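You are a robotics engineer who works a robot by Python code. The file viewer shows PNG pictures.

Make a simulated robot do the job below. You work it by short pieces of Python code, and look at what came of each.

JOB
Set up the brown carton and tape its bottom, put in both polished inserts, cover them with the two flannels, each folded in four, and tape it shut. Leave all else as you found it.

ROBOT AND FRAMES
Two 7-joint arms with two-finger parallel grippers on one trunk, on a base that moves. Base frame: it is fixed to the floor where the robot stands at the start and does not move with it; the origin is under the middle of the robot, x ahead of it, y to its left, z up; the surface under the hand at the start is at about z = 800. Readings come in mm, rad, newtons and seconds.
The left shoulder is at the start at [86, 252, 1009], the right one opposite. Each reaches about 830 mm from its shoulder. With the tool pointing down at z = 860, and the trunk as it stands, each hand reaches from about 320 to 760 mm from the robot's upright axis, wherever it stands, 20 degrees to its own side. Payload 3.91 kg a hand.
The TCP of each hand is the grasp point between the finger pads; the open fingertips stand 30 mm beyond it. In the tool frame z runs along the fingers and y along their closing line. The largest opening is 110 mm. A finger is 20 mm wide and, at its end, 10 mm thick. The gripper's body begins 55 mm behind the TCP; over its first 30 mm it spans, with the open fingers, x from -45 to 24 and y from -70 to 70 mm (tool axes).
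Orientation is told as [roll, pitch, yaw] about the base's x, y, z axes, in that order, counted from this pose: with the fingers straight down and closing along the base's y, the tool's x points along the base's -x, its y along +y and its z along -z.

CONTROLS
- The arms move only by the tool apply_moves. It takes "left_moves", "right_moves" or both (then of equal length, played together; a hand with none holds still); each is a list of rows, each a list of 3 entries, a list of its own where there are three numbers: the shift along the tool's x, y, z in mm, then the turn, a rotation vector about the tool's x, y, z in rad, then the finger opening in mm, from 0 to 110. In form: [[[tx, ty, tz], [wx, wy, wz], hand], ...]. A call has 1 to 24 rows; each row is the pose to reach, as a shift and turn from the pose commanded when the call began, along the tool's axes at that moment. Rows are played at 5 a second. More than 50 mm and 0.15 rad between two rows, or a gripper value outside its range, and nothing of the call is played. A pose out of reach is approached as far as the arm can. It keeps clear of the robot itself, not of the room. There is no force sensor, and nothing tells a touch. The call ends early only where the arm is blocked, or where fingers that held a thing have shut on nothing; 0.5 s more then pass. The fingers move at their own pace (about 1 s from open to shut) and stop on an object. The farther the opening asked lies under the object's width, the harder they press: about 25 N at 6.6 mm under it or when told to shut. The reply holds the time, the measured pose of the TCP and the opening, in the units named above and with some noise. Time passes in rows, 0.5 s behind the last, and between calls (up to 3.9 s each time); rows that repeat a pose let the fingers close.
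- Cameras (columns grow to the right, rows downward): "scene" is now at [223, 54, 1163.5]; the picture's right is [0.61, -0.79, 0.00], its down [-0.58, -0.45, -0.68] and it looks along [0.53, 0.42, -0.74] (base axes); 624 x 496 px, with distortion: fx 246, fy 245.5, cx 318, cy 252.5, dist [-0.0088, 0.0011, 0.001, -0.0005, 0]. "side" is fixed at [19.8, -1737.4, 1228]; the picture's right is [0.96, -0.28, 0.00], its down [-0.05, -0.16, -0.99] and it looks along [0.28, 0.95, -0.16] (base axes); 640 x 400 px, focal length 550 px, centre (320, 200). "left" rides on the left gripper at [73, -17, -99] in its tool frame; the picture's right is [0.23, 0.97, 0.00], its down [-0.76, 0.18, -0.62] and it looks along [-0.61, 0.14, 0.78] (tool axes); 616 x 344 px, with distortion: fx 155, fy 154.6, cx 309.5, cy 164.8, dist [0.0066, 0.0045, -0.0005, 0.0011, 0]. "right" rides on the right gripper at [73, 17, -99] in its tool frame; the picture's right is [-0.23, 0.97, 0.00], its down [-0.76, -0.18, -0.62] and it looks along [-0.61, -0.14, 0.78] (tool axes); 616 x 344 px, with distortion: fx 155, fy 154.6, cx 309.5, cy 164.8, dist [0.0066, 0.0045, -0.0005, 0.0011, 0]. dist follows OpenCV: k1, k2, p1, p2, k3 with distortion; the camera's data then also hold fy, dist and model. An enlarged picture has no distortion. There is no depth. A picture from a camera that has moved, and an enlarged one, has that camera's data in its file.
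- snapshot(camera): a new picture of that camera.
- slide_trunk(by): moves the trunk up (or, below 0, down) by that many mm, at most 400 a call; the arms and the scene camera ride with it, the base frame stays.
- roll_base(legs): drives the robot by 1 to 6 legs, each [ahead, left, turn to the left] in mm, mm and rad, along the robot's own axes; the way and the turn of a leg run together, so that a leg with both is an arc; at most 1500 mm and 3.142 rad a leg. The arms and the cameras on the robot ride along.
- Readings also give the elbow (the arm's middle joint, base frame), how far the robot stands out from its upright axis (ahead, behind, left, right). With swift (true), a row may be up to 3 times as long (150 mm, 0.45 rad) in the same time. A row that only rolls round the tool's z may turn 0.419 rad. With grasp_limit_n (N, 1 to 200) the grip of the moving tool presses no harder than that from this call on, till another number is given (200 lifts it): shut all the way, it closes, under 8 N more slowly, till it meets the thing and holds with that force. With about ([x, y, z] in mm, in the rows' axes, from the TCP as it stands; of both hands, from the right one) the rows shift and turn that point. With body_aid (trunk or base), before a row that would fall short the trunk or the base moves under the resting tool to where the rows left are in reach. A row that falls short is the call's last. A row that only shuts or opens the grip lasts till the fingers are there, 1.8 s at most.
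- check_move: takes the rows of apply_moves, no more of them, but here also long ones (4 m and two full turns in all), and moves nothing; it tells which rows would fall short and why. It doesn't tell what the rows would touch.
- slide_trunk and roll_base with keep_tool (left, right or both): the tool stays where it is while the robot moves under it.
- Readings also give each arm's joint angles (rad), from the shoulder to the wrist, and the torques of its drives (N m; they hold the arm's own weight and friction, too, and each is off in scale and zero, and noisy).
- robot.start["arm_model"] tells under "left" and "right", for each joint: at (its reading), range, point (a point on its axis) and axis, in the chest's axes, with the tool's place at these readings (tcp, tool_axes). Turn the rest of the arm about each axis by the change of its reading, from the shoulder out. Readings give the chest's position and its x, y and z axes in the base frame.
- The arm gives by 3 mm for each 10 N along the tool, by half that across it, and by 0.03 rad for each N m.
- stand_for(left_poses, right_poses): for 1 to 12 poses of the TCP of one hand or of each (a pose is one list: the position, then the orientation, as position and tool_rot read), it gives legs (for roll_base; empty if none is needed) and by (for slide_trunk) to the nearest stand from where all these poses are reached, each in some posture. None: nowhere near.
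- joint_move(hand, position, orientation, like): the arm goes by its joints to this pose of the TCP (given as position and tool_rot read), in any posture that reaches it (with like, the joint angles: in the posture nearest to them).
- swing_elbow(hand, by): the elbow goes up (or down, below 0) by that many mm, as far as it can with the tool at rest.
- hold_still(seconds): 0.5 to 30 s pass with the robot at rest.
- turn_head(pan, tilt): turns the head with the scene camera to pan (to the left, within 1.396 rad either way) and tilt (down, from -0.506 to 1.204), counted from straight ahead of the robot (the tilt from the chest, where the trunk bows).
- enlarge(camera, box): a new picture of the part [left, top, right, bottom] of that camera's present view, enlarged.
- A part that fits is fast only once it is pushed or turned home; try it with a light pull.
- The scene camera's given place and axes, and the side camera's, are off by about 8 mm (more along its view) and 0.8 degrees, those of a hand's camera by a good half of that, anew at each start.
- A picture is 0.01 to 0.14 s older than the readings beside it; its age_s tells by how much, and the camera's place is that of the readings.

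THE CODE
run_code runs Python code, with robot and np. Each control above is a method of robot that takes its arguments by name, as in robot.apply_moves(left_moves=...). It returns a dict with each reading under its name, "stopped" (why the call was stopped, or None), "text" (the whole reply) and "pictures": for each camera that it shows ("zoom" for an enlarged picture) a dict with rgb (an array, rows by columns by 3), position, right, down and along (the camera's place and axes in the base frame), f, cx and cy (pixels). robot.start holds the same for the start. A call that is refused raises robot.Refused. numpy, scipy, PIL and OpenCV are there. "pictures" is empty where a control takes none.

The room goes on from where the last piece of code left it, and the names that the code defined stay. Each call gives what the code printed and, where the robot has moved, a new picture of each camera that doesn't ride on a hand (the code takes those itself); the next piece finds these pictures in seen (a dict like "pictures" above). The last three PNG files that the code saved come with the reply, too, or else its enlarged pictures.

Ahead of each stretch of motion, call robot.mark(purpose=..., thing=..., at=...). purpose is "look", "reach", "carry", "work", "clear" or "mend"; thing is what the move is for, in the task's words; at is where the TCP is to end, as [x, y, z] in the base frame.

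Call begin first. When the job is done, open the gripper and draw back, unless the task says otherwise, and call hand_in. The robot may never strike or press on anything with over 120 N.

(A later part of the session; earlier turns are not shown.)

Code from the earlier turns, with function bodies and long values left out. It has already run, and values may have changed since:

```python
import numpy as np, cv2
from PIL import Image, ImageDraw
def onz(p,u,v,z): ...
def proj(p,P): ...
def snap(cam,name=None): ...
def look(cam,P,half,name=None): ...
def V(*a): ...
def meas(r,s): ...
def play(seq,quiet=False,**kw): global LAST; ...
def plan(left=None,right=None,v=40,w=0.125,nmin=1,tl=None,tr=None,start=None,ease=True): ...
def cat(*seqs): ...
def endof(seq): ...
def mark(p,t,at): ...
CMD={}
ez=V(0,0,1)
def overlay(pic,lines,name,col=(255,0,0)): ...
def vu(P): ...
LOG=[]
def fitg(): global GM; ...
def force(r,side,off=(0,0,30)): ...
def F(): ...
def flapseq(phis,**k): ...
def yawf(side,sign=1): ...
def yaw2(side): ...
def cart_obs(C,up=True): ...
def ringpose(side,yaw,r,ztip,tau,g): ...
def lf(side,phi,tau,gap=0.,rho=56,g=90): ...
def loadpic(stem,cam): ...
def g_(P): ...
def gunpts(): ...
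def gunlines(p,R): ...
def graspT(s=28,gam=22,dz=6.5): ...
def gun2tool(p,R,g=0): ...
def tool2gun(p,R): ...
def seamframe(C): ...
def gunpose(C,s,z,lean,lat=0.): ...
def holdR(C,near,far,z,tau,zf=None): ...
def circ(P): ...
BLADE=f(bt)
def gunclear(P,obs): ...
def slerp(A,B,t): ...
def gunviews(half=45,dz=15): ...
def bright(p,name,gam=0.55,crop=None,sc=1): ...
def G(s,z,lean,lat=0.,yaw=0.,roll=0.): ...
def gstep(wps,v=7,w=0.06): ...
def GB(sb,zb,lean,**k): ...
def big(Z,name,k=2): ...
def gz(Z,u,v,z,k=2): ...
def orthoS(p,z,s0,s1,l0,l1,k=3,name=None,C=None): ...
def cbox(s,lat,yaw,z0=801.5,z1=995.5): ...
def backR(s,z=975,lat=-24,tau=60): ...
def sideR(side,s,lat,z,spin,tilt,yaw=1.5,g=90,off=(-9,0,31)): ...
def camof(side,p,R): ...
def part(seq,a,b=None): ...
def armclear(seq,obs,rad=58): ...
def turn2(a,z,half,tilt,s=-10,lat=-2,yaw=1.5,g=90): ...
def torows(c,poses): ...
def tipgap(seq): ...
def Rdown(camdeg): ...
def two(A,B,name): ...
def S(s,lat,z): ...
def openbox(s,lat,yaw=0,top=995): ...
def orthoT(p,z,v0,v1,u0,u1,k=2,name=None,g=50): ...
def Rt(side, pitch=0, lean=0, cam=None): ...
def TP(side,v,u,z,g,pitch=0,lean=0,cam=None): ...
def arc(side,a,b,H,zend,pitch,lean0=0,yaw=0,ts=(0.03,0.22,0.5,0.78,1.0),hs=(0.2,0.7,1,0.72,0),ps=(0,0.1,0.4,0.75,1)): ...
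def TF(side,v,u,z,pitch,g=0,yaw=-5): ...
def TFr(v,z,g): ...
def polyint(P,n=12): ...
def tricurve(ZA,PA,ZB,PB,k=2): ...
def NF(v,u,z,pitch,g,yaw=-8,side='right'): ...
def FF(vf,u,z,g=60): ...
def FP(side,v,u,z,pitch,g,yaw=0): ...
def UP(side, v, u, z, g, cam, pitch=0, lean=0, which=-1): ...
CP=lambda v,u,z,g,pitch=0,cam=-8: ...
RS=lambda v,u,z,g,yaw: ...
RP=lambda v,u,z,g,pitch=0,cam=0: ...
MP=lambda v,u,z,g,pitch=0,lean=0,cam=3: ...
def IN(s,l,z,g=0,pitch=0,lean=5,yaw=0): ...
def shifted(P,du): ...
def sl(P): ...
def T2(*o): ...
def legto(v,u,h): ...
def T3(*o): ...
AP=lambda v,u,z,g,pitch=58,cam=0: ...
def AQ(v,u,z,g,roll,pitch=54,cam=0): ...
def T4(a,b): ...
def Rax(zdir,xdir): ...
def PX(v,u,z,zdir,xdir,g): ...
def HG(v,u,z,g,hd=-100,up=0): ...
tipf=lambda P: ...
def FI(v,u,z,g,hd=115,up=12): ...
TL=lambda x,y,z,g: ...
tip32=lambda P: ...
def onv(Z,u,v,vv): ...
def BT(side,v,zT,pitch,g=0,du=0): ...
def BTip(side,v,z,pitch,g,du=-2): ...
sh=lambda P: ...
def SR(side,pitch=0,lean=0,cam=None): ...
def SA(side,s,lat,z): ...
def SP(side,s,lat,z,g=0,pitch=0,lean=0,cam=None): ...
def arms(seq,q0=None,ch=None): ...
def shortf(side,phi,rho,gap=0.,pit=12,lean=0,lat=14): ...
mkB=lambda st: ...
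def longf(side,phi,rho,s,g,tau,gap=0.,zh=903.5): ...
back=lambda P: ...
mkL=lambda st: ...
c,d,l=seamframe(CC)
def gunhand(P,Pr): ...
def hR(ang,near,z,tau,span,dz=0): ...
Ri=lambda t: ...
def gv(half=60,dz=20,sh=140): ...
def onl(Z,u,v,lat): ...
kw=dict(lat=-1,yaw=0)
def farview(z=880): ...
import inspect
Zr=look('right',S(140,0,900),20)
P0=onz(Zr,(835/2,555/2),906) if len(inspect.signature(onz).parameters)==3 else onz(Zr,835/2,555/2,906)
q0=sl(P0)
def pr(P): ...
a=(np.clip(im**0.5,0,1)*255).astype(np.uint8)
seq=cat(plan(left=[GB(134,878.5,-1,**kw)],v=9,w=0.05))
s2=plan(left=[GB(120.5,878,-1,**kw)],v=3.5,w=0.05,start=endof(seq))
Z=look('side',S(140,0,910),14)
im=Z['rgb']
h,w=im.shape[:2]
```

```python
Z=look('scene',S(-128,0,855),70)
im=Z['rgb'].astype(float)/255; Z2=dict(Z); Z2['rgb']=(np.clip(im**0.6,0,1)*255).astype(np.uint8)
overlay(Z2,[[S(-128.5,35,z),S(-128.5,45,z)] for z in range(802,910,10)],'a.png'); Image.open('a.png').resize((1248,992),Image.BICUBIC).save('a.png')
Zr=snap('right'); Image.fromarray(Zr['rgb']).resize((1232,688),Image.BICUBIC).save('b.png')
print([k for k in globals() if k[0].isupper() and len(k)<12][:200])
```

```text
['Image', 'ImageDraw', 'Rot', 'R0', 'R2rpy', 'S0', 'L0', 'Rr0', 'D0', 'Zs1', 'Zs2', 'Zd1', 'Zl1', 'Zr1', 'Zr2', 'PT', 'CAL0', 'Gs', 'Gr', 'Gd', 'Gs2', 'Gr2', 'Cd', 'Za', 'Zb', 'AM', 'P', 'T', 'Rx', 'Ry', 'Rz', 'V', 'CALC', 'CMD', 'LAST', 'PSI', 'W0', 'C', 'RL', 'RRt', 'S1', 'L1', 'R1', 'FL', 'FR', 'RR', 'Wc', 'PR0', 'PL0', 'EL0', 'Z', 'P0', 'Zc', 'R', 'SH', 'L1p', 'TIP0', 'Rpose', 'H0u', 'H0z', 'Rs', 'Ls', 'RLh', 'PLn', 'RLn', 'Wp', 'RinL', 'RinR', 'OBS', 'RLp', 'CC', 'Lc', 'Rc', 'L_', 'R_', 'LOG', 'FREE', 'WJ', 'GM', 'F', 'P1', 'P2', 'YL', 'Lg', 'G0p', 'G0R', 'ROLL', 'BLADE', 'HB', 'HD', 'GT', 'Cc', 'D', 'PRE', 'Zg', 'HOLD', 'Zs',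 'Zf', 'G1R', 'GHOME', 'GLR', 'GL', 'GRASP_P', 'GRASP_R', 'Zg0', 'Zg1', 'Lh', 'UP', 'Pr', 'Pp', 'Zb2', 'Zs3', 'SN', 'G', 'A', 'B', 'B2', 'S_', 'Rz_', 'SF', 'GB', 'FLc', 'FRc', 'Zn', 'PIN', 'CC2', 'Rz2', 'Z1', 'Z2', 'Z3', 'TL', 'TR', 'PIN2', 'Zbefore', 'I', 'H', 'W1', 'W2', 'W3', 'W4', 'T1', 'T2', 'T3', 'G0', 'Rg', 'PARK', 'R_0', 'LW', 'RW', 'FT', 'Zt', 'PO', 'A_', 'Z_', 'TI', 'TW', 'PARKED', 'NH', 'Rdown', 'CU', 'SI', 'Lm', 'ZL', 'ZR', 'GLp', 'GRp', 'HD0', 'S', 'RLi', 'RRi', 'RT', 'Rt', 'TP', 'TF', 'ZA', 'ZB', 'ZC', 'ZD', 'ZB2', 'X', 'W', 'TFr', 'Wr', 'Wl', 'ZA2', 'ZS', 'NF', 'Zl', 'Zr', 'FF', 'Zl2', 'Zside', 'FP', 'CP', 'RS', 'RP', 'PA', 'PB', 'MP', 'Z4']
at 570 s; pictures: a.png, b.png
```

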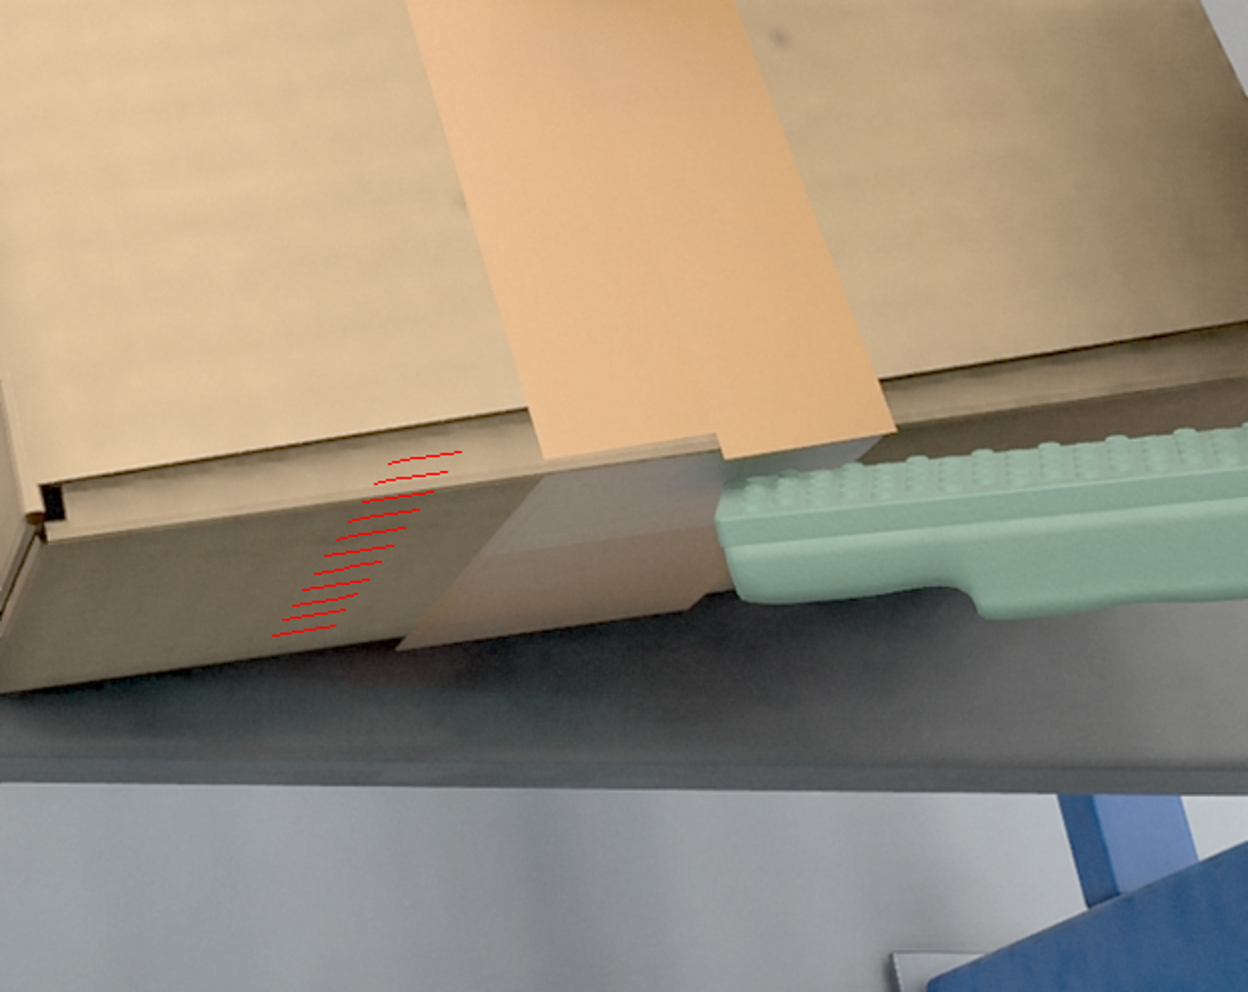

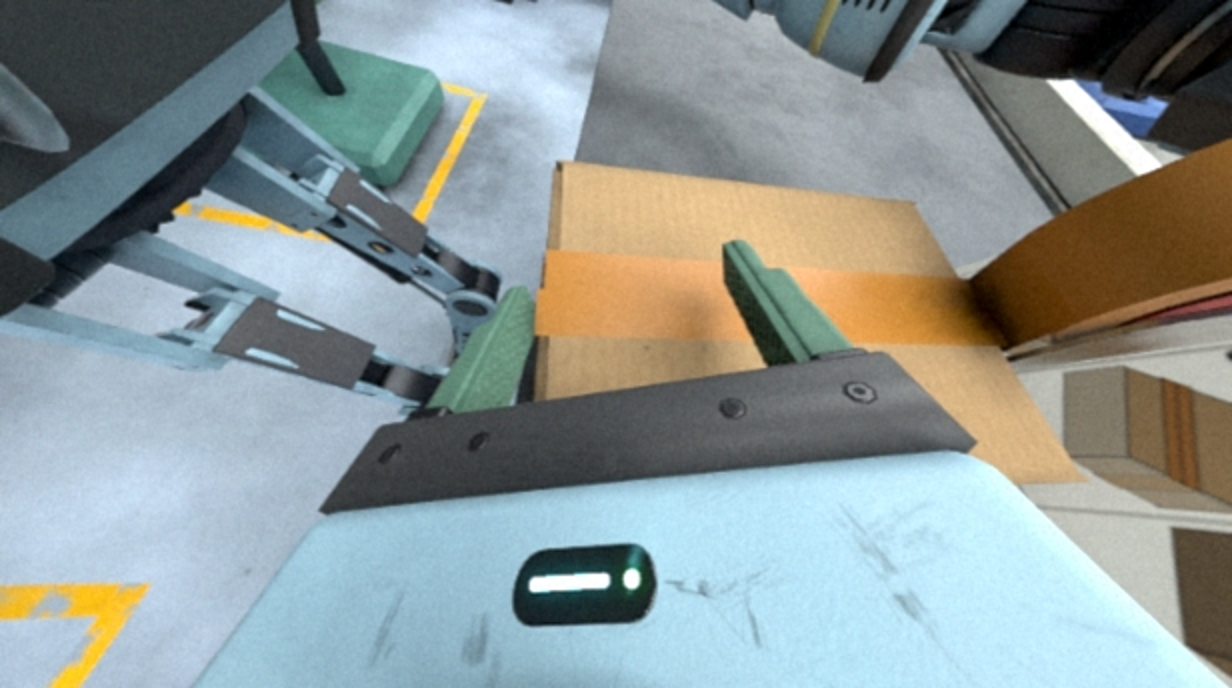

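```python
pics=[]
def walk(n,o,dep=0):
    if isinstance(o,dict):
        if 'rgb' in o and hasattr(o['rgb'],'shape'): pics.append((n,o)); return
        if dep<2:
            for k,v in o.items():
                if isinstance(v,(dict,list,tuple)): walk(f'{n}.{k}',v,dep+1)
    elif isinstance(o,(list,tuple)) and dep<2 and len(o)<30:
        for i,v in enumerate(o):
            if isinstance(v,(dict,)): walk(f'{n}.{i}',v,dep+1)
for k,v in list(globals().items()):
    if k in('pics','seen','__builtins__'): continue
    walk(k,v)
print(len(pics)); ids=set(); pp=[]
for n,o in pics:
    if id(o['rgb']) in ids: continue
    ids.add(id(o['rgb'])); pp.append((n,o))
print(len(pp),[n for n,_ in pp]); print(type(LOG), len(LOG), str(LOG[-1])[:300] if len(LOG) else '')
def sheet(items,name,cols=7,wh=(200,140)):
    rows=(len(items)+cols-1)//cols; I_=Image.new('RGB',(cols*wh[0],rows*wh[1])); dr=ImageDraw.Draw(I_)
    for i,(n,o) in enumerate(items):
        I_.paste(Image.fromarray(np.array(o['rgb']).astype(np.uint8)).resize(wh),((i%cols)*wh[0],(i//cols)*wh[1])); dr.text(((i%cols)*wh[0]+2,(i//cols)*wh[1]+2),n,fill=(255,0,0))
    I_.save(name)
sheet(pp[:49],'a.png'); 
if len(pp)>49: sheet(pp[49:98],'b.png')
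if len(pp)>98: sheet(pp[98:147],'c.png')
```

```text
75
74 ['S0', 'L0', 'Rr0', 'D0', 'Zs1', 'Zs2', 'Zd1', 'Zl1', 'Zr1', 'Zr2', 'Gs', 'Gr', 'Gd', 'Gs2', 'Gr2', 'Cd', 'Za', 'Zb', 'S1', 'L1', 'R1', 'Z', 'Zc', '_', 'Lc', 'Rc', 'L_', 'R_', 'Lg', 'D', 'Zg', 'Zs', 'Zf', 'Zg0', 'Zg1', 'Zb2', 'Zs3', 'A', 'B', 'Rz_', 'Zn', 'Rz2', 'ps', 'Z1', 'Z2', 'Z3', 'Zbefore', 'Zt', 'ZL', 'ZR', 'ZA', 'ZB', 'ZC', 'ZD', 'ZB2', 'ZA2', 'ZS', 'sc', 'r_', 'Zl', 'Zr', 'Zl2', 'Zside', 'Z4', 'Z5', 'Zl3', 'Zr3', 'Zl4', 'Zr4', 'Zd2', 'pz', 'Zw', 'Zc1', 'Zc2']
<class 'list'> 185 {'stopped': None, 't': 570.2, 'left_position': [708.1, 280.5, 1031.1], 'left_tool_rot': [1.894, 0.864, -2.489], 'left_finger_gap': 23.2, 'left_joint angles': [1.311, 0.026, -0.665, 1.033, -0.948, 0.705, -0.848], 'left_joint torques': [19.56, -5.8, 3.56, 8.62, 1.28, 0.9, 0.71], 'left_elbow': [352.0,
at 570 s; pictures: a.png, b.png
```

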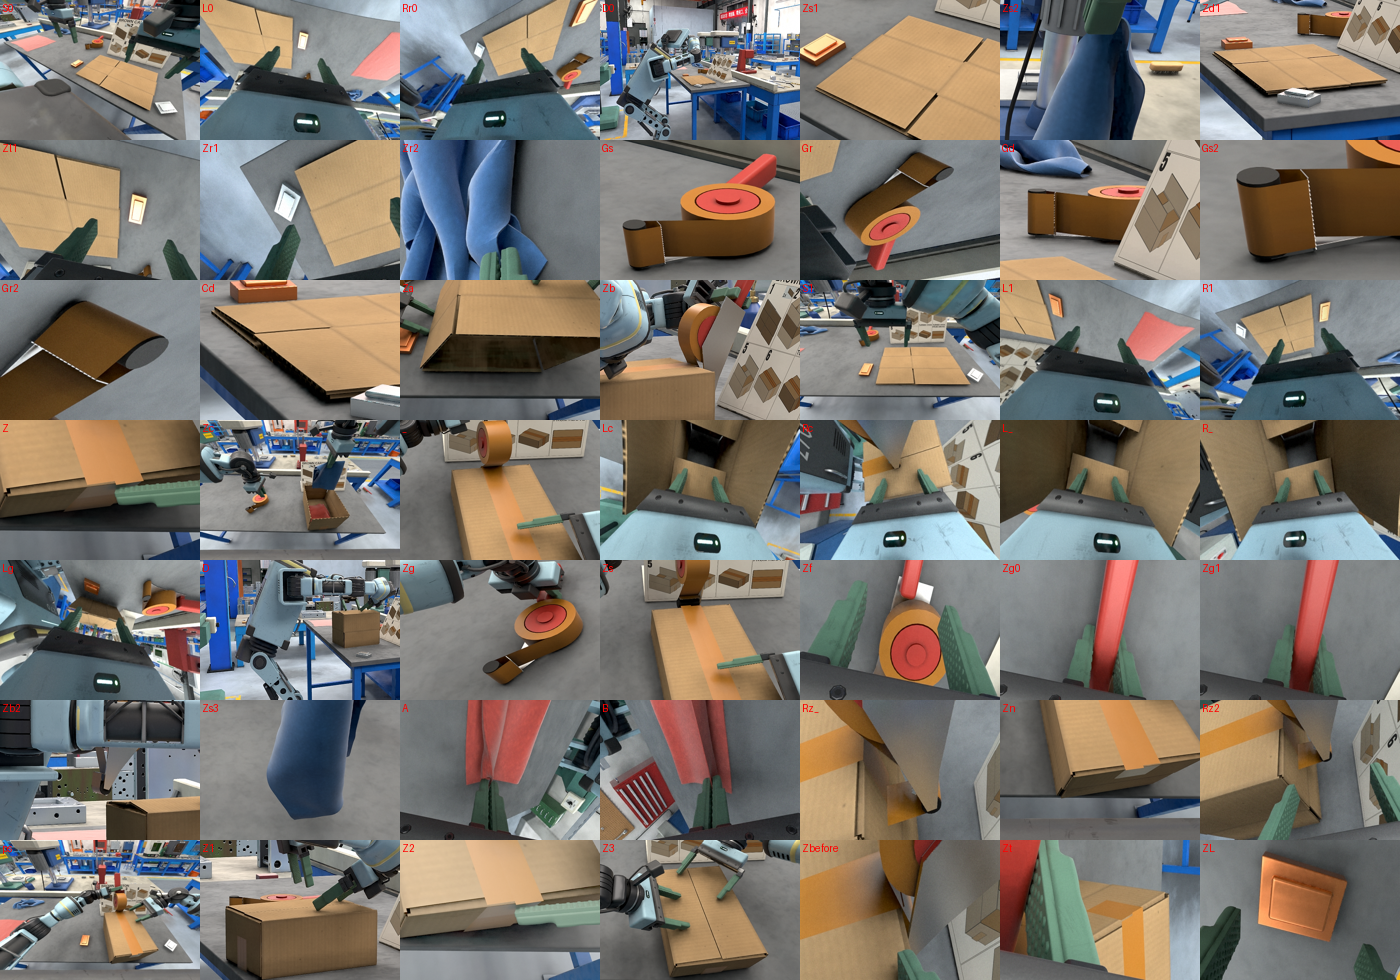

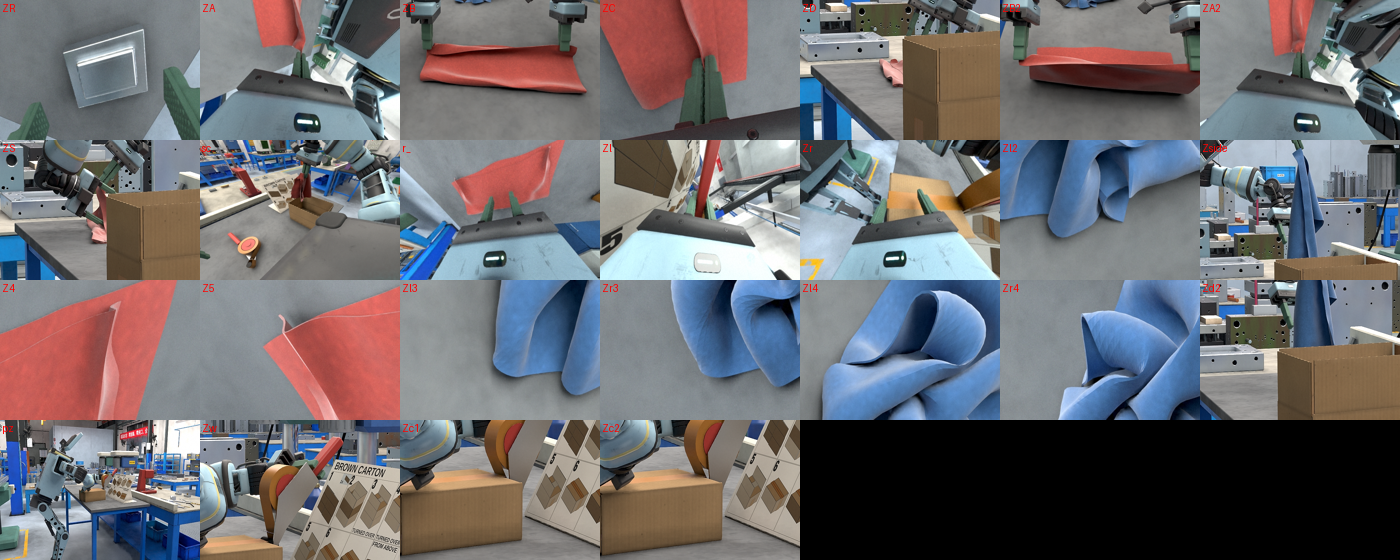

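```python
dd=dict(pp)
def sheet2(names,name):
    I_=Image.new('RGB',(1232,2*400))
    dr=ImageDraw.Draw(I_)
    for i,n in enumerate(names):
        im=np.array(dd[n]['rgb']).astype(float)/255; im=(np.clip(im**0.75,0,1)*255).astype(np.uint8); J=Image.fromarray(im); J.thumbnail((616,400))
        I_.paste(J,((i%2)*616,(i//2)*400)); dr.text(((i%2)*616+3,(i//2)*400+3),n,fill=(255,0,0))
    I_.save(name)
sheet2(['Rz_','Rz2','Zbefore','Zt'],'a.png'); sheet2(['Z1','Z3','Zn','Gr2'],'b.png')
big(dd['Zt'],'c.png')
```

```text
at 570 s; pictures: a.png, b.png, c.png
```

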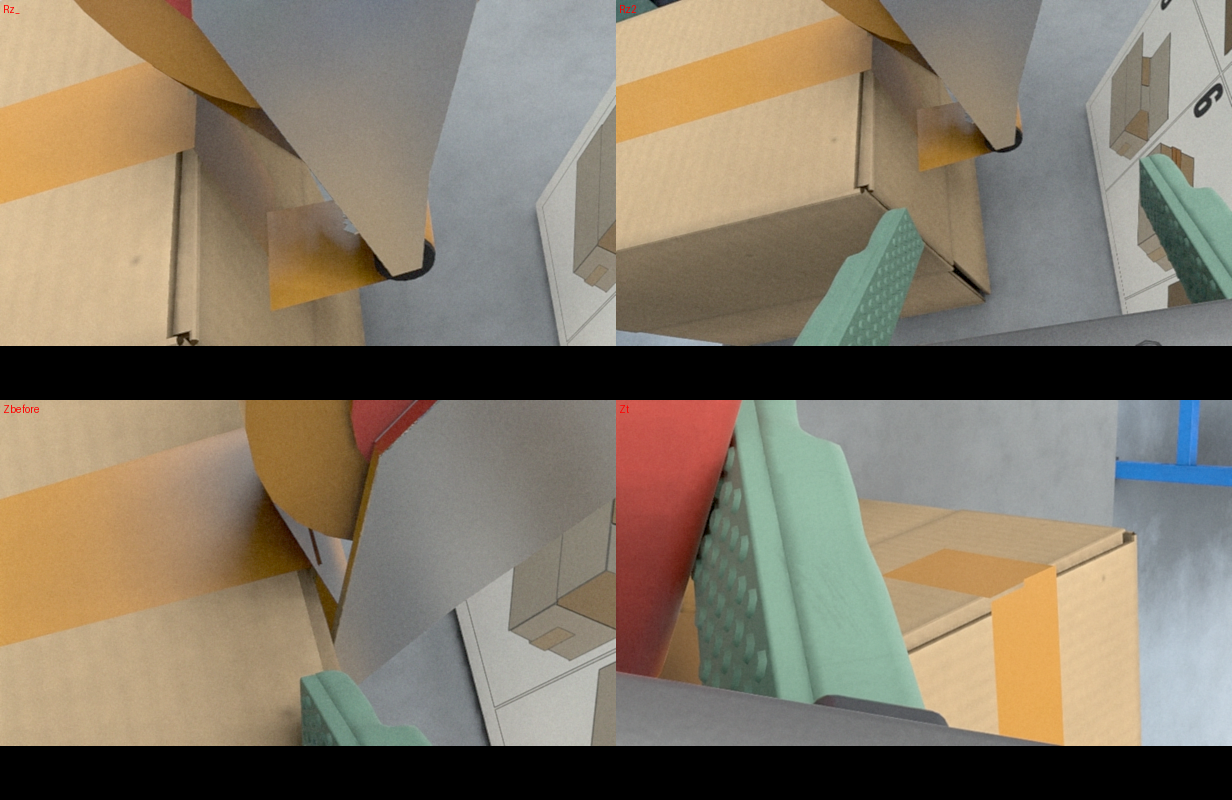

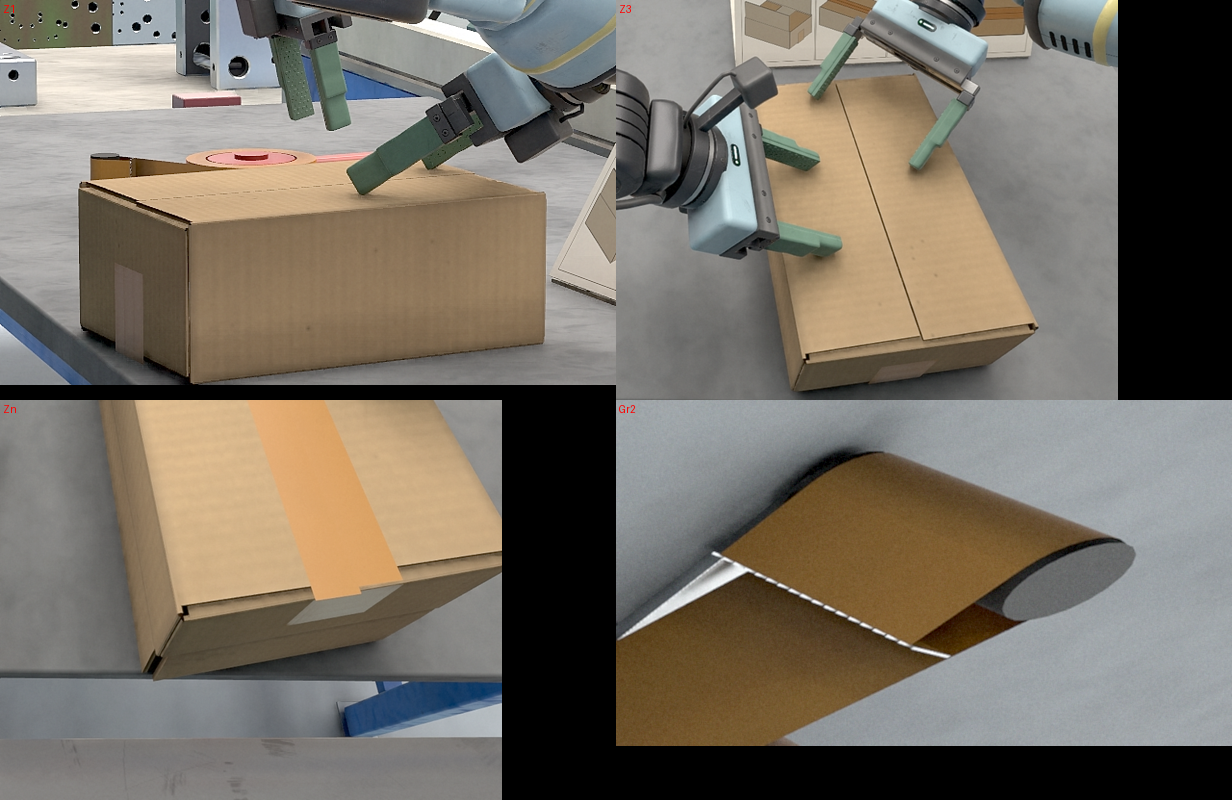

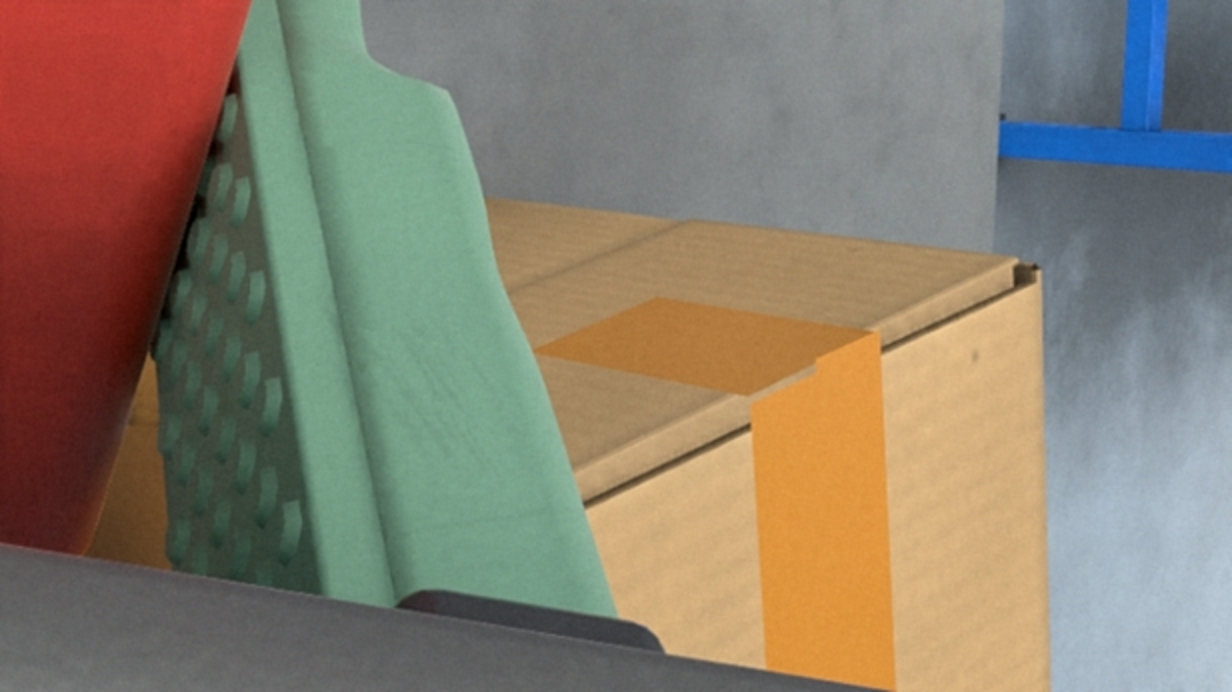

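```python
Zt=dd['Zt']; print('cam',np.round(Zt['position']),vu(np.array(Zt['position'])),'along',np.round(Zt['along'],2))
# top corner of the tail and its lower corner
import numpy.linalg as la
def rayof(p,u,v):
    x=(u-p['cx'])/p['f']; y=(v-p['cy'])/p['f']; r_=np.array(p['along'])+x*np.array(p['right'])+y*np.array(p['down']); return r_/la.norm(r_)
for ztop in (985,990,995):
    A0=onz(Zt,878/2,331/2,ztop); o_=np.array(Zt['position']); out=[]
    for (u_,v_) in ((657,297),):
        r_=rayof(Zt,u_/2,v_/2); t_=((A0-o_)[:2]@r_[:2])/(r_[:2]@r_[:2]); out.append(round(float(ztop-(o_+t_*r_)[2]),1))
    A1=onz(Zt,1015/2,259/2,ztop); r_=rayof(Zt,690/2,220/2); t_=((A1-o_)[:2]@r_[:2])/(r_[:2]@r_[:2])
    print(ztop,np.round(vu(A0)),'tail',out,'wall to crease',round(float(ztop-(o_+t_*r_)[2]),1))
for n in('Zbefore','Rz_','Rz2','Zn'): print(n,np.round(dd[n]['position']))
```

```text
cam [ 674.  619. 1239.] [ 730.8  550.4 1238.6] along [-0.1 -0.6 -0.8]
985 [632. 120. 985.] tail [64.6] wall to crease 100.5
990 [634. 128. 990.] tail [63.3] wall to crease 98.5
995 [636. 137. 995.] tail [62.0] wall to crease 96.5
Zbefore [ 586.  120. 1141.]
Rz_ [ 720.   83. 1111.]
Rz2 [ 720.   83. 1111.]
Zn [ 245.  321. 1340.]
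at 570 s; pictures: none, as the robot has not moved
```

```python
mark('mend','cut the tape with the tape gun blade',GB(118.5,886,-1.5,**kw)[0])
s1=plan(left=[GB(132,885,-1.5,**kw),GB(131,890,-1.5,**kw)],v=7,w=0.05); s1['right']=[CMD['right']]*len(s1['left'])
s2=plan(left=[GB(126,889.5,-1.5,**kw),GB(118.5,886,-1.5,**kw)],v=3.5,w=0.05,start=endof(s1)); s2['right']=[CMD['right']]*len(s2['left'])
r=play(cat(s1,s2)); F(); print(r['left_joint torques'][5:])
Zc3,_=farview()
Z=look('side',S(140,0,910),14); im=Z['rgb']; h,w=im.shape[:2]; Image.fromarray(im[h//4:3*h//4,w//4:3*w//4]).resize((1280,800),Image.BICUBIC).save('c.png')
```

```text
rows 9
left at [ 705.1  279.8 1037.1] gap 23.5 dev [0.2 1.5 1.9] rotdev [  5.2 -20.3   0.4] q [1.31, 0.04, -0.67, 1.06, -0.96, 0.69, -0.84]
right at [391.1 168.6 926.1] gap 90.2 dev [-2.3  0.9  0.3] rotdev [-0.8  8.8  2.1] q [1.6, 1.34, -1.69, 2.31, -0.82, 0.5, -1.8]
F ('left', array([ 3.5, -0.3, -3. ])) ('right', array([-4.9, -4.3,  4.1]))
[0.6, 0.69]
blade [122.2   0.4 885.5] lean -2.7 axis [-0.0, 0.0]
at 572 s; pictures: scene, side, a.png, b.png, c.png
```

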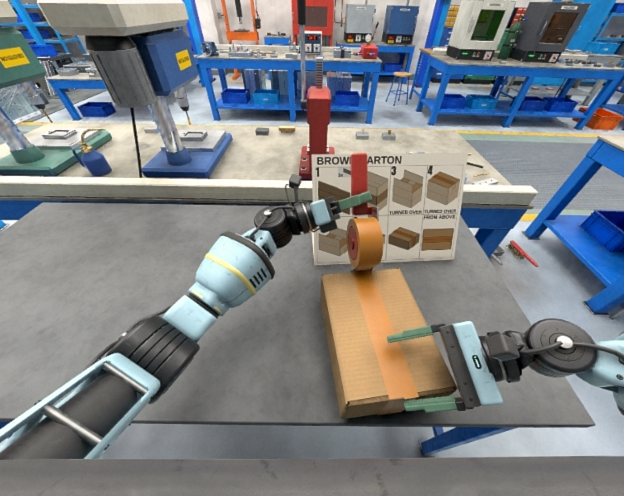

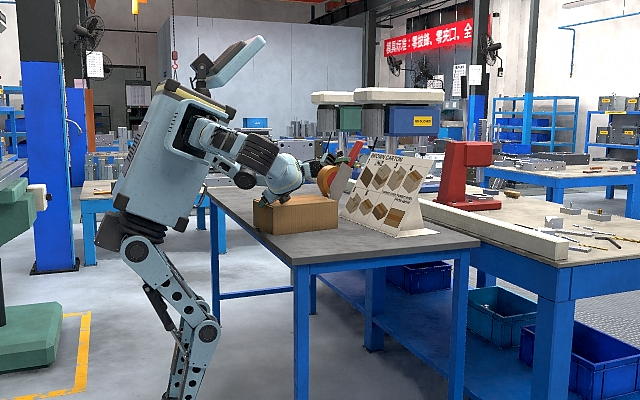

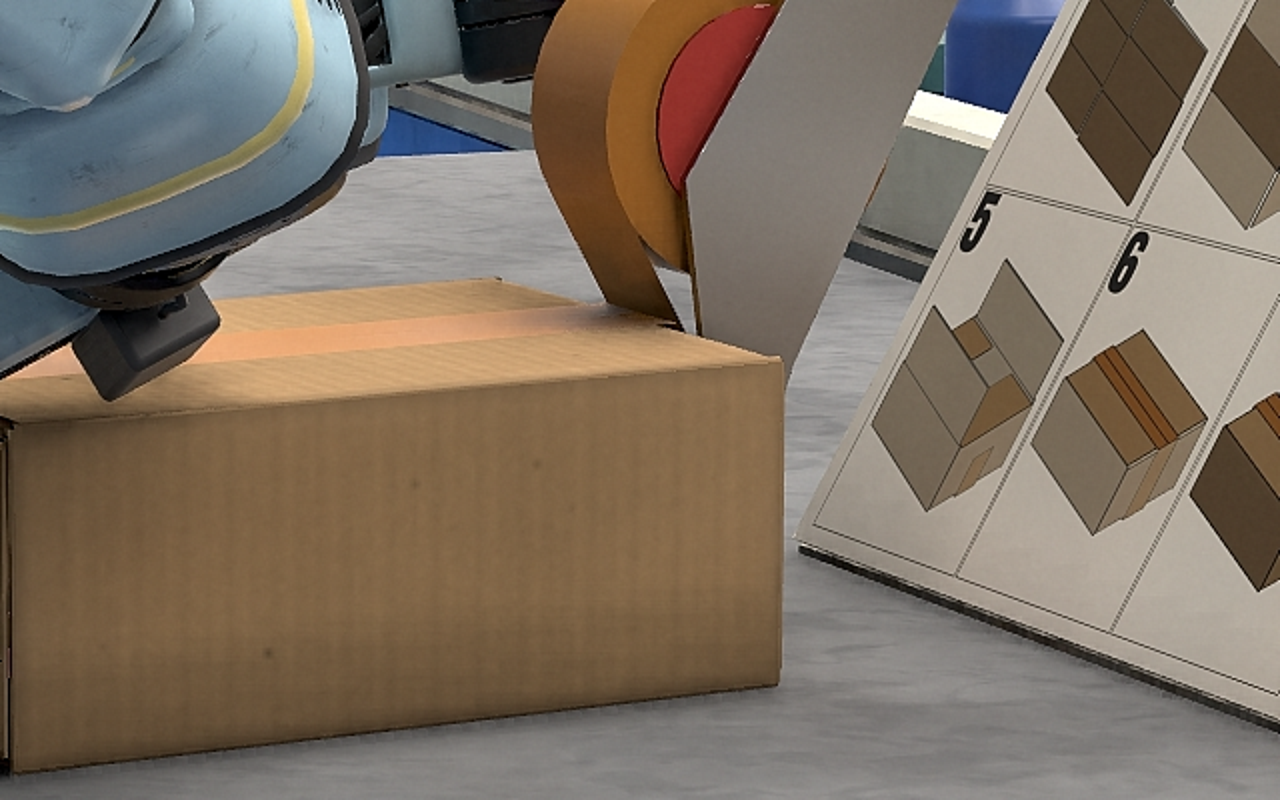

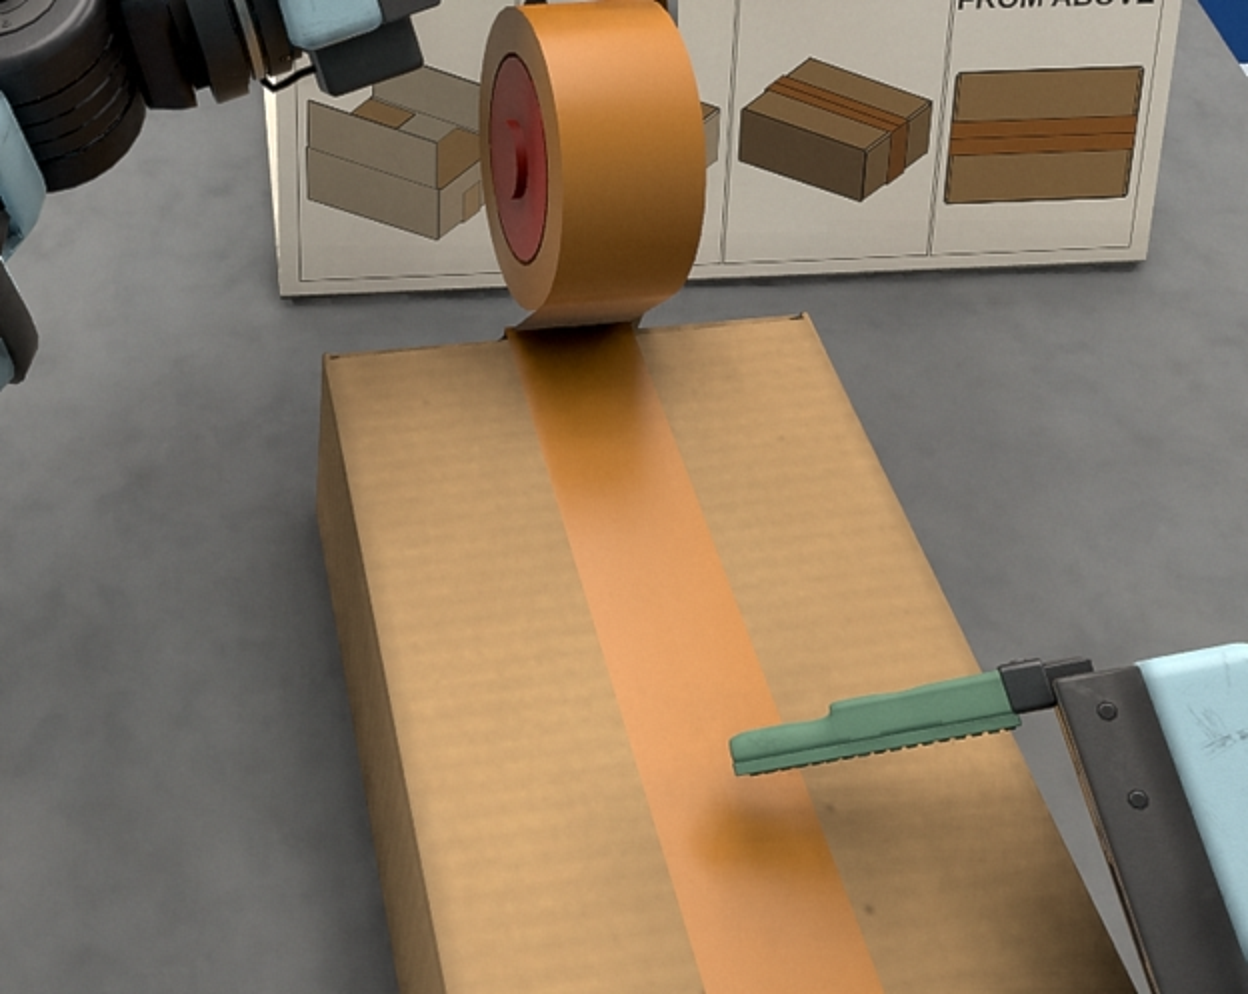

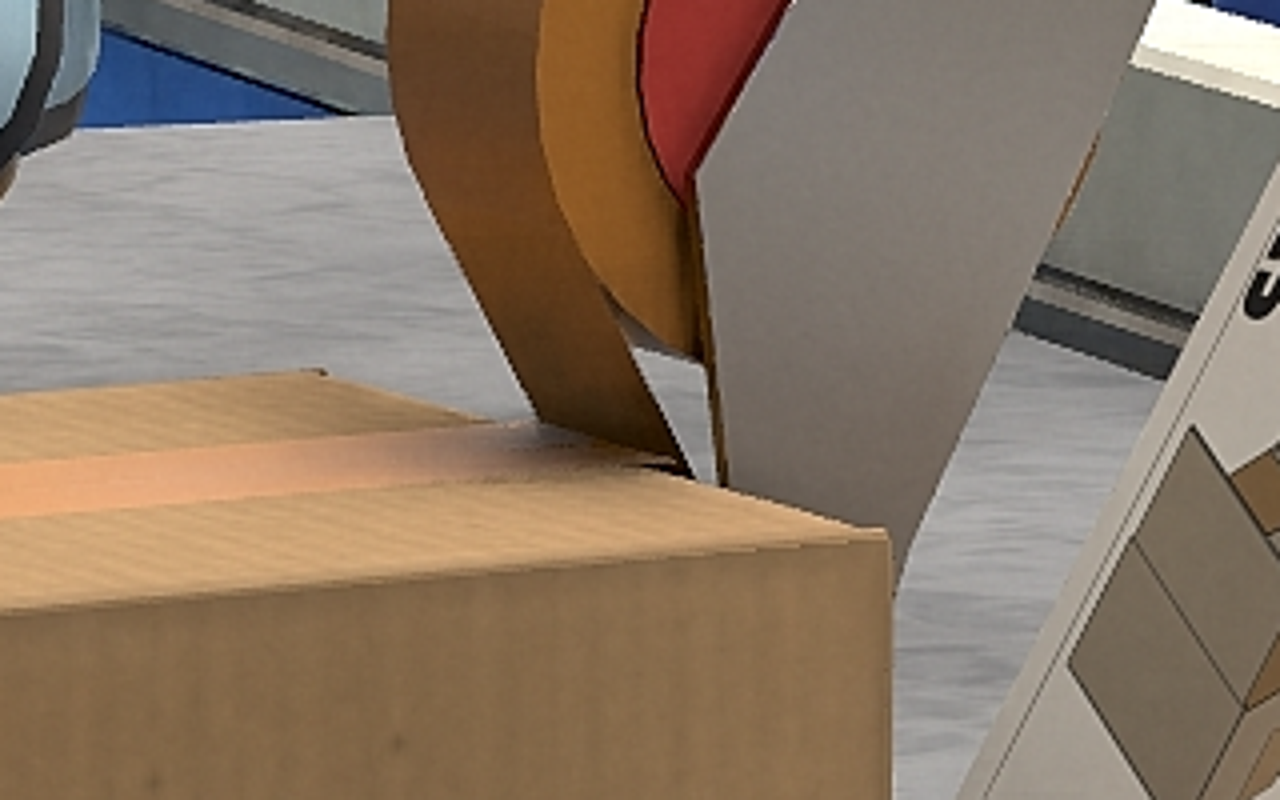

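```python
for i,r_ in enumerate(LOG):
    g_=r_.get('left_finger_gap',0)
    if 20<g_<27:
        try:
            p_,R_m=meas(r_,'left'); gp_,gR_=tool2gun(p_,R_m); a=gp_+gR_@BLADE
            fw=np.cross(gR_[:,2],ez); 
            lean=np.degrees(np.arctan2(gR_[:,0]@d,gR_[2,0]))
            print(i,r_['t'],g_,np.round(vu(a),1),round(lean,1),force(r_,'left')[0],r_['left_joint torques'][4:])
        except Exception as e: print(i,e)
```

```text
15 85.9 21.8 [720.2 467.1 835.5] 89.9 [ 0.8  1.  -0.6] [-0.23, -0.18, -0.12]
16 87.1 22.0 [695.8 467.8 883.5] 89.6 [ 2.5  0.6 -6.1] [-0.1, -0.09, -0.09]
17 90.7 22.0 [ 487.6  337.8 1039.5] 10.3 [ 0.4 -1.2 -2.4] [0.53, -0.16, 0.22]
18 93.7 22.0 [ 374.2  338.2 1039.3] 10.3 [ 1.  -2.5 -2.2] [0.64, -0.11, 0.15]
19 95.9 22.0 [ 368.6  412.7 1039.6] 10.3 [-0.9  0.9 -2.6] [0.61, -0.3, 0.17]
20 99.0 22.0 [340.6 156.6 960. ] -27.9 [ 0.2  0.5 -4.2] [-1.02, -0.53, 0.09]
21 99.9 22.0 [347.9 157.5 960.1] -27.0 [-1.4  0.2 -4.7] [-1.29, -0.9, -0.38]
22 101.1 22.0 [347.8 157.7 997.6] -26.8 [-1.8  2.2 -6.2] [-1.36, -1.07, -0.56]
23 103.0 22.0 [351.  157.3 960.4] -26.6 [-3.   1.2 -5.7] [-1.64, -1.15, -0.7]
24 104.5 22.0 [ 351.7  156.9 1000.7] -26.5 [-3.   2.9 -6.7] [-1.74, -1.19, -0.83]
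25 108.7 22.0 [ 496.5  173.6 1031.1] -7.0 [-1.7  2.9  3.2] [-0.69, -0.15, -0.64]
26 110.7 22.0 [ 497.5  173.5 1030.8] -7.0 [-0.4  0.9  2.5] [-0.59, -0.09, -0.51]
27 115.2 25.0 [ 644.1  187.9 1014.6] 13.8 [ 0.8 -0.   2.9] [-0.55, 0.24, -1.02]
28 117.4 22.0 [ 622.8  186.5 1032.3] -1.9 [ 0.4 -0.9  0.3] [-0.03, -0.07, -0.33]
29 120.6 22.0 [ 649.6  188.2 1013.8] 12.7 [ 7.9 -0.2  7.7] [-1.04, 1.67, -0.69]
30 122.1 23.8 [ 650.1  189.4 1003.2] 9.9 [7.9 1.4 8.5] [-1.07, 1.79, -0.76]
31 123.8 22.0 [ 651.4  188.1 1014.1] 4.2 [-0.  -0.3 -5.5] [1.12, -0.12, 0.13]
32 125.3 22.0 [644.6 188.7 994.1] 9.7 [-0.2 -0.1 -5.5] [1.06, 0.01, 0.14]
33 126.4 22.0 [636.4 185.3 993.6] 8.7 [ 1.5 -0.2 -5. ] [1.05, 0.28, 0.37]
34 127.0 22.0 [637.  184.6 984.5] 8.9 [ 0.3  0.1 -5.9] [1.17, 0.09, 0.33]
35 128.3 22.2 [635.5 185.4 970.6] 8.4 [ 3.   0.4 -4.4] [1.29, 0.74, 0.58]
36 129.3 22.2 [635.3 185.5 955.4] 8.5 [ 2.5  0.6 -4.6] [1.3, 0.69, 0.49]
37 131.9 22.2 [627.3 182.7 954.3] -10.1 [ 3.1  0.3 -3.1] [0.92, 0.54, 0.43]
38 133.3 22.0 [654.4 185.9 954.2] -9.8 [ 0.  -1.1 -4.8] [1.04, -0.11, 0.15]
39 135.1 22.0 [654.7 185.6 954.2] -9.8 [-0.5  0.4 -5.1] [1.02, -0.14, 0.1]
40 137.3 22.0 [626.9 183.  960.2] 0.1 [ 0.3 -1.2 -5.1] [0.98, -0.03, 0.11]
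41 138.6 22.0 [620.1 182.2 960.1] -1.8 [ 0.6 -0.1 -4.9] [0.84, 0.05, 0.14]
42 140.2 22.0 [619.9 182.  960.1] -1.8 [ 1.2 -1.  -4.8] [0.94, 0.14, 0.28]
43 141.0 22.0 [616.8 181.9 959.6] -2.0 [ 2.8  0.6 -4.9] [1.29, 0.56, 0.55]
44 142.5 22.0 [619.4 181.9 960.9] -1.0 [-0.8  0.4 -5. ] [0.91, -0.22, 0.19]
45 144.5 22.0 [620.4 183.5 961.2] -0.9 [ 0.7 -1.5 -5.4] [1.21, 0.21, 0.09]
46 146.2 22.2 [624.  183.8 960.8] -1.9 [ 4.6  1.6 -3.6] [1.22, 1.2, 0.62]
47 146.7 22.2 [624.2 184.  961.7] -1.9 [ 5.8  1.4 -2.5] [1.08, 1.42, 0.61]
48 148.9 22.0 [ 644.7  185.4 1045.2] -9.7 [ 0.2 -0.9 -4.9] [1.19, -0.21, 0.13]
49 153.5 22.0 [502.1 634.7 854.5] 90.0 [ 3.3  1.3 -7.3] [-0.07, -0.05, 0.0]
50 154.3 22.0 [502.3 635.4 836.5] 90.1 [ 2.8  1.6 -7.6] [-0.12, -0.17, -0.07]
166 529.3 22.0 [502.9 631.  837.1] 89.7 [ 1.2  0.5 -2.1] [-0.19, -0.12, -0.12]
167 535.3 22.0 [369.2 202.8 963.7] -19.2 [-0.  -1.3 -3.9] [-0.69, -0.94, 0.09]
168 536.9 22.0 [318.9 145.6 879.8] -27.9 [ 0.3 -1.5 -3.9] [-1.18, -0.67, 0.02]
169 538.5 22.2 [337.7 147.8 874.9] -26.4 [-2.9  0.8 -6.2] [-1.45, -1.42, -0.84]
170 542.4 22.0 [378.4 153.  936.9] -19.6 [-0.2  0.4  3.2] [-0.55, -0.03, -0.39]
171 544.4 22.0 [455.1 163.2 937.8] -19.3 [-0.1 -1.6  5.6] [-0.36, 0.13, -0.52]
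172 546.2 22.0 [455.5 163.6 937.8] -19.4 [-1.4  1.5  4.9] [-0.5, 0.05, -0.49]
173 549.6 22.0 [597.  184.7 942.9] -5.1 [-1.5  1.6  2.9] [-0.33, -0.14, -0.54]
174 552.2 22.0 [598.  184.1 942.8] -5.3 [-0.5  0.5  3.8] [-0.31, 0.03, -0.51]
175 555.4 22.0 [632.7 187.  927.9] 8.4 [13.8  1.2 12.6] [-0.77, 3.03, 0.25]
176 556.7 22.0 [636.4 187.9 925.6] 10.6 [3.2 0.8 5.1] [-0.72, 0.78, -0.76]
177 558.1 22.0 [644.3 191.4 918.1] 8.1 [-0.1 -0.6 -4.6] [1.31, 0.01, 0.17]
178 559.5 22.0 [632.2 189.5 910.8] 6.6 [ 1.3 -0.1 -3.5] [1.24, 0.25, 0.37]
179 561.1 22.0 [632.7 190.  898.3] 8.7 [ 2.9  0.5 -3.3] [1.41, 0.76, 0.52]
180 562.9 22.2 [631.3 189.9 874.8] 8.6 [ 2.7  0.2 -3.9] [1.44, 0.79, 0.61]
181 565.6 23.5 [624.3 189.6 873.1] -2.4 [7.3 0.7 2.4] [0.77, 1.54, 0.64]
182 567.2 22.0 [655.8 193.4 884.1] -4.2 [ 0.3 -0.3 -4.9] [1.35, 0.17, 0.1]
183 569.1 23.0 [624.2 189.1 878.4] -2.3 [ 5.3  1.2 -0.9] [1.08, 1.17, 0.72]
184 570.2 23.2 [621.8 188.7 881.1] -1.9 [ 4.2  1.1 -2.4] [1.28, 0.9, 0.71]
185 572.2 23.5 [620.8 189.  885.5] -2.7 [ 3.5 -0.3 -3. ] [1.5, 0.6, 0.69]
at 572 s; pictures: none, as the robot has not moved
```

```python
print(CMD['left'][2])
wps=[GB(134,888,-2,**kw),GB(152,895,-3,**kw)]
mark('clear','tape gun off the brown carton',wps[-1][0])
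gstep(wps,v=9,w=0.05)
Z=look('scene',S(150,0,890),45); 
im=Z['rgb'].astype(float)/255; Image.fromarray((np.clip(im**0.55,0,1)*255).astype(np.uint8)).resize((1248,992),Image.BICUBIC).save('a.png')
Z=look('side',S(150,0,890),14); im=Z['rgb']; h,w=im.shape[:2]; Image.fromarray(im[h//4:3*h//4,w//4:3*w//4]).resize((1280,800),Image.BICUBIC).save('b.png')
Zr=look('right',S(140,0,900),30); big(Zr,'c.png')
```

```text
0.0
rows 5
left at [ 732.4  285.1 1047.9] gap 22.0 dev [-1.2 -0.2  0.8] rotdev [ 1.1  0.4 -5.2] q [1.4, -0.02, -0.63, 0.87, -0.92, 0.78, -0.9]
right at [391.1 168.5 926.2] gap 90.2 dev [-2.3  0.8  0.4] rotdev [-1.6  6.9  1.3] q [1.6, 1.34, -1.69, 2.31, -0.82, 0.5, -1.8]
F ('left', array([-0.6,  0.2, -4.3])) ('right', array([-4.1, -4.8,  3.4]))
roller [164.7  -0.3 871.4] t7 [-0.11, 0.2]
at 573 s; pictures: scene, side, a.png, b.png, c.png
```

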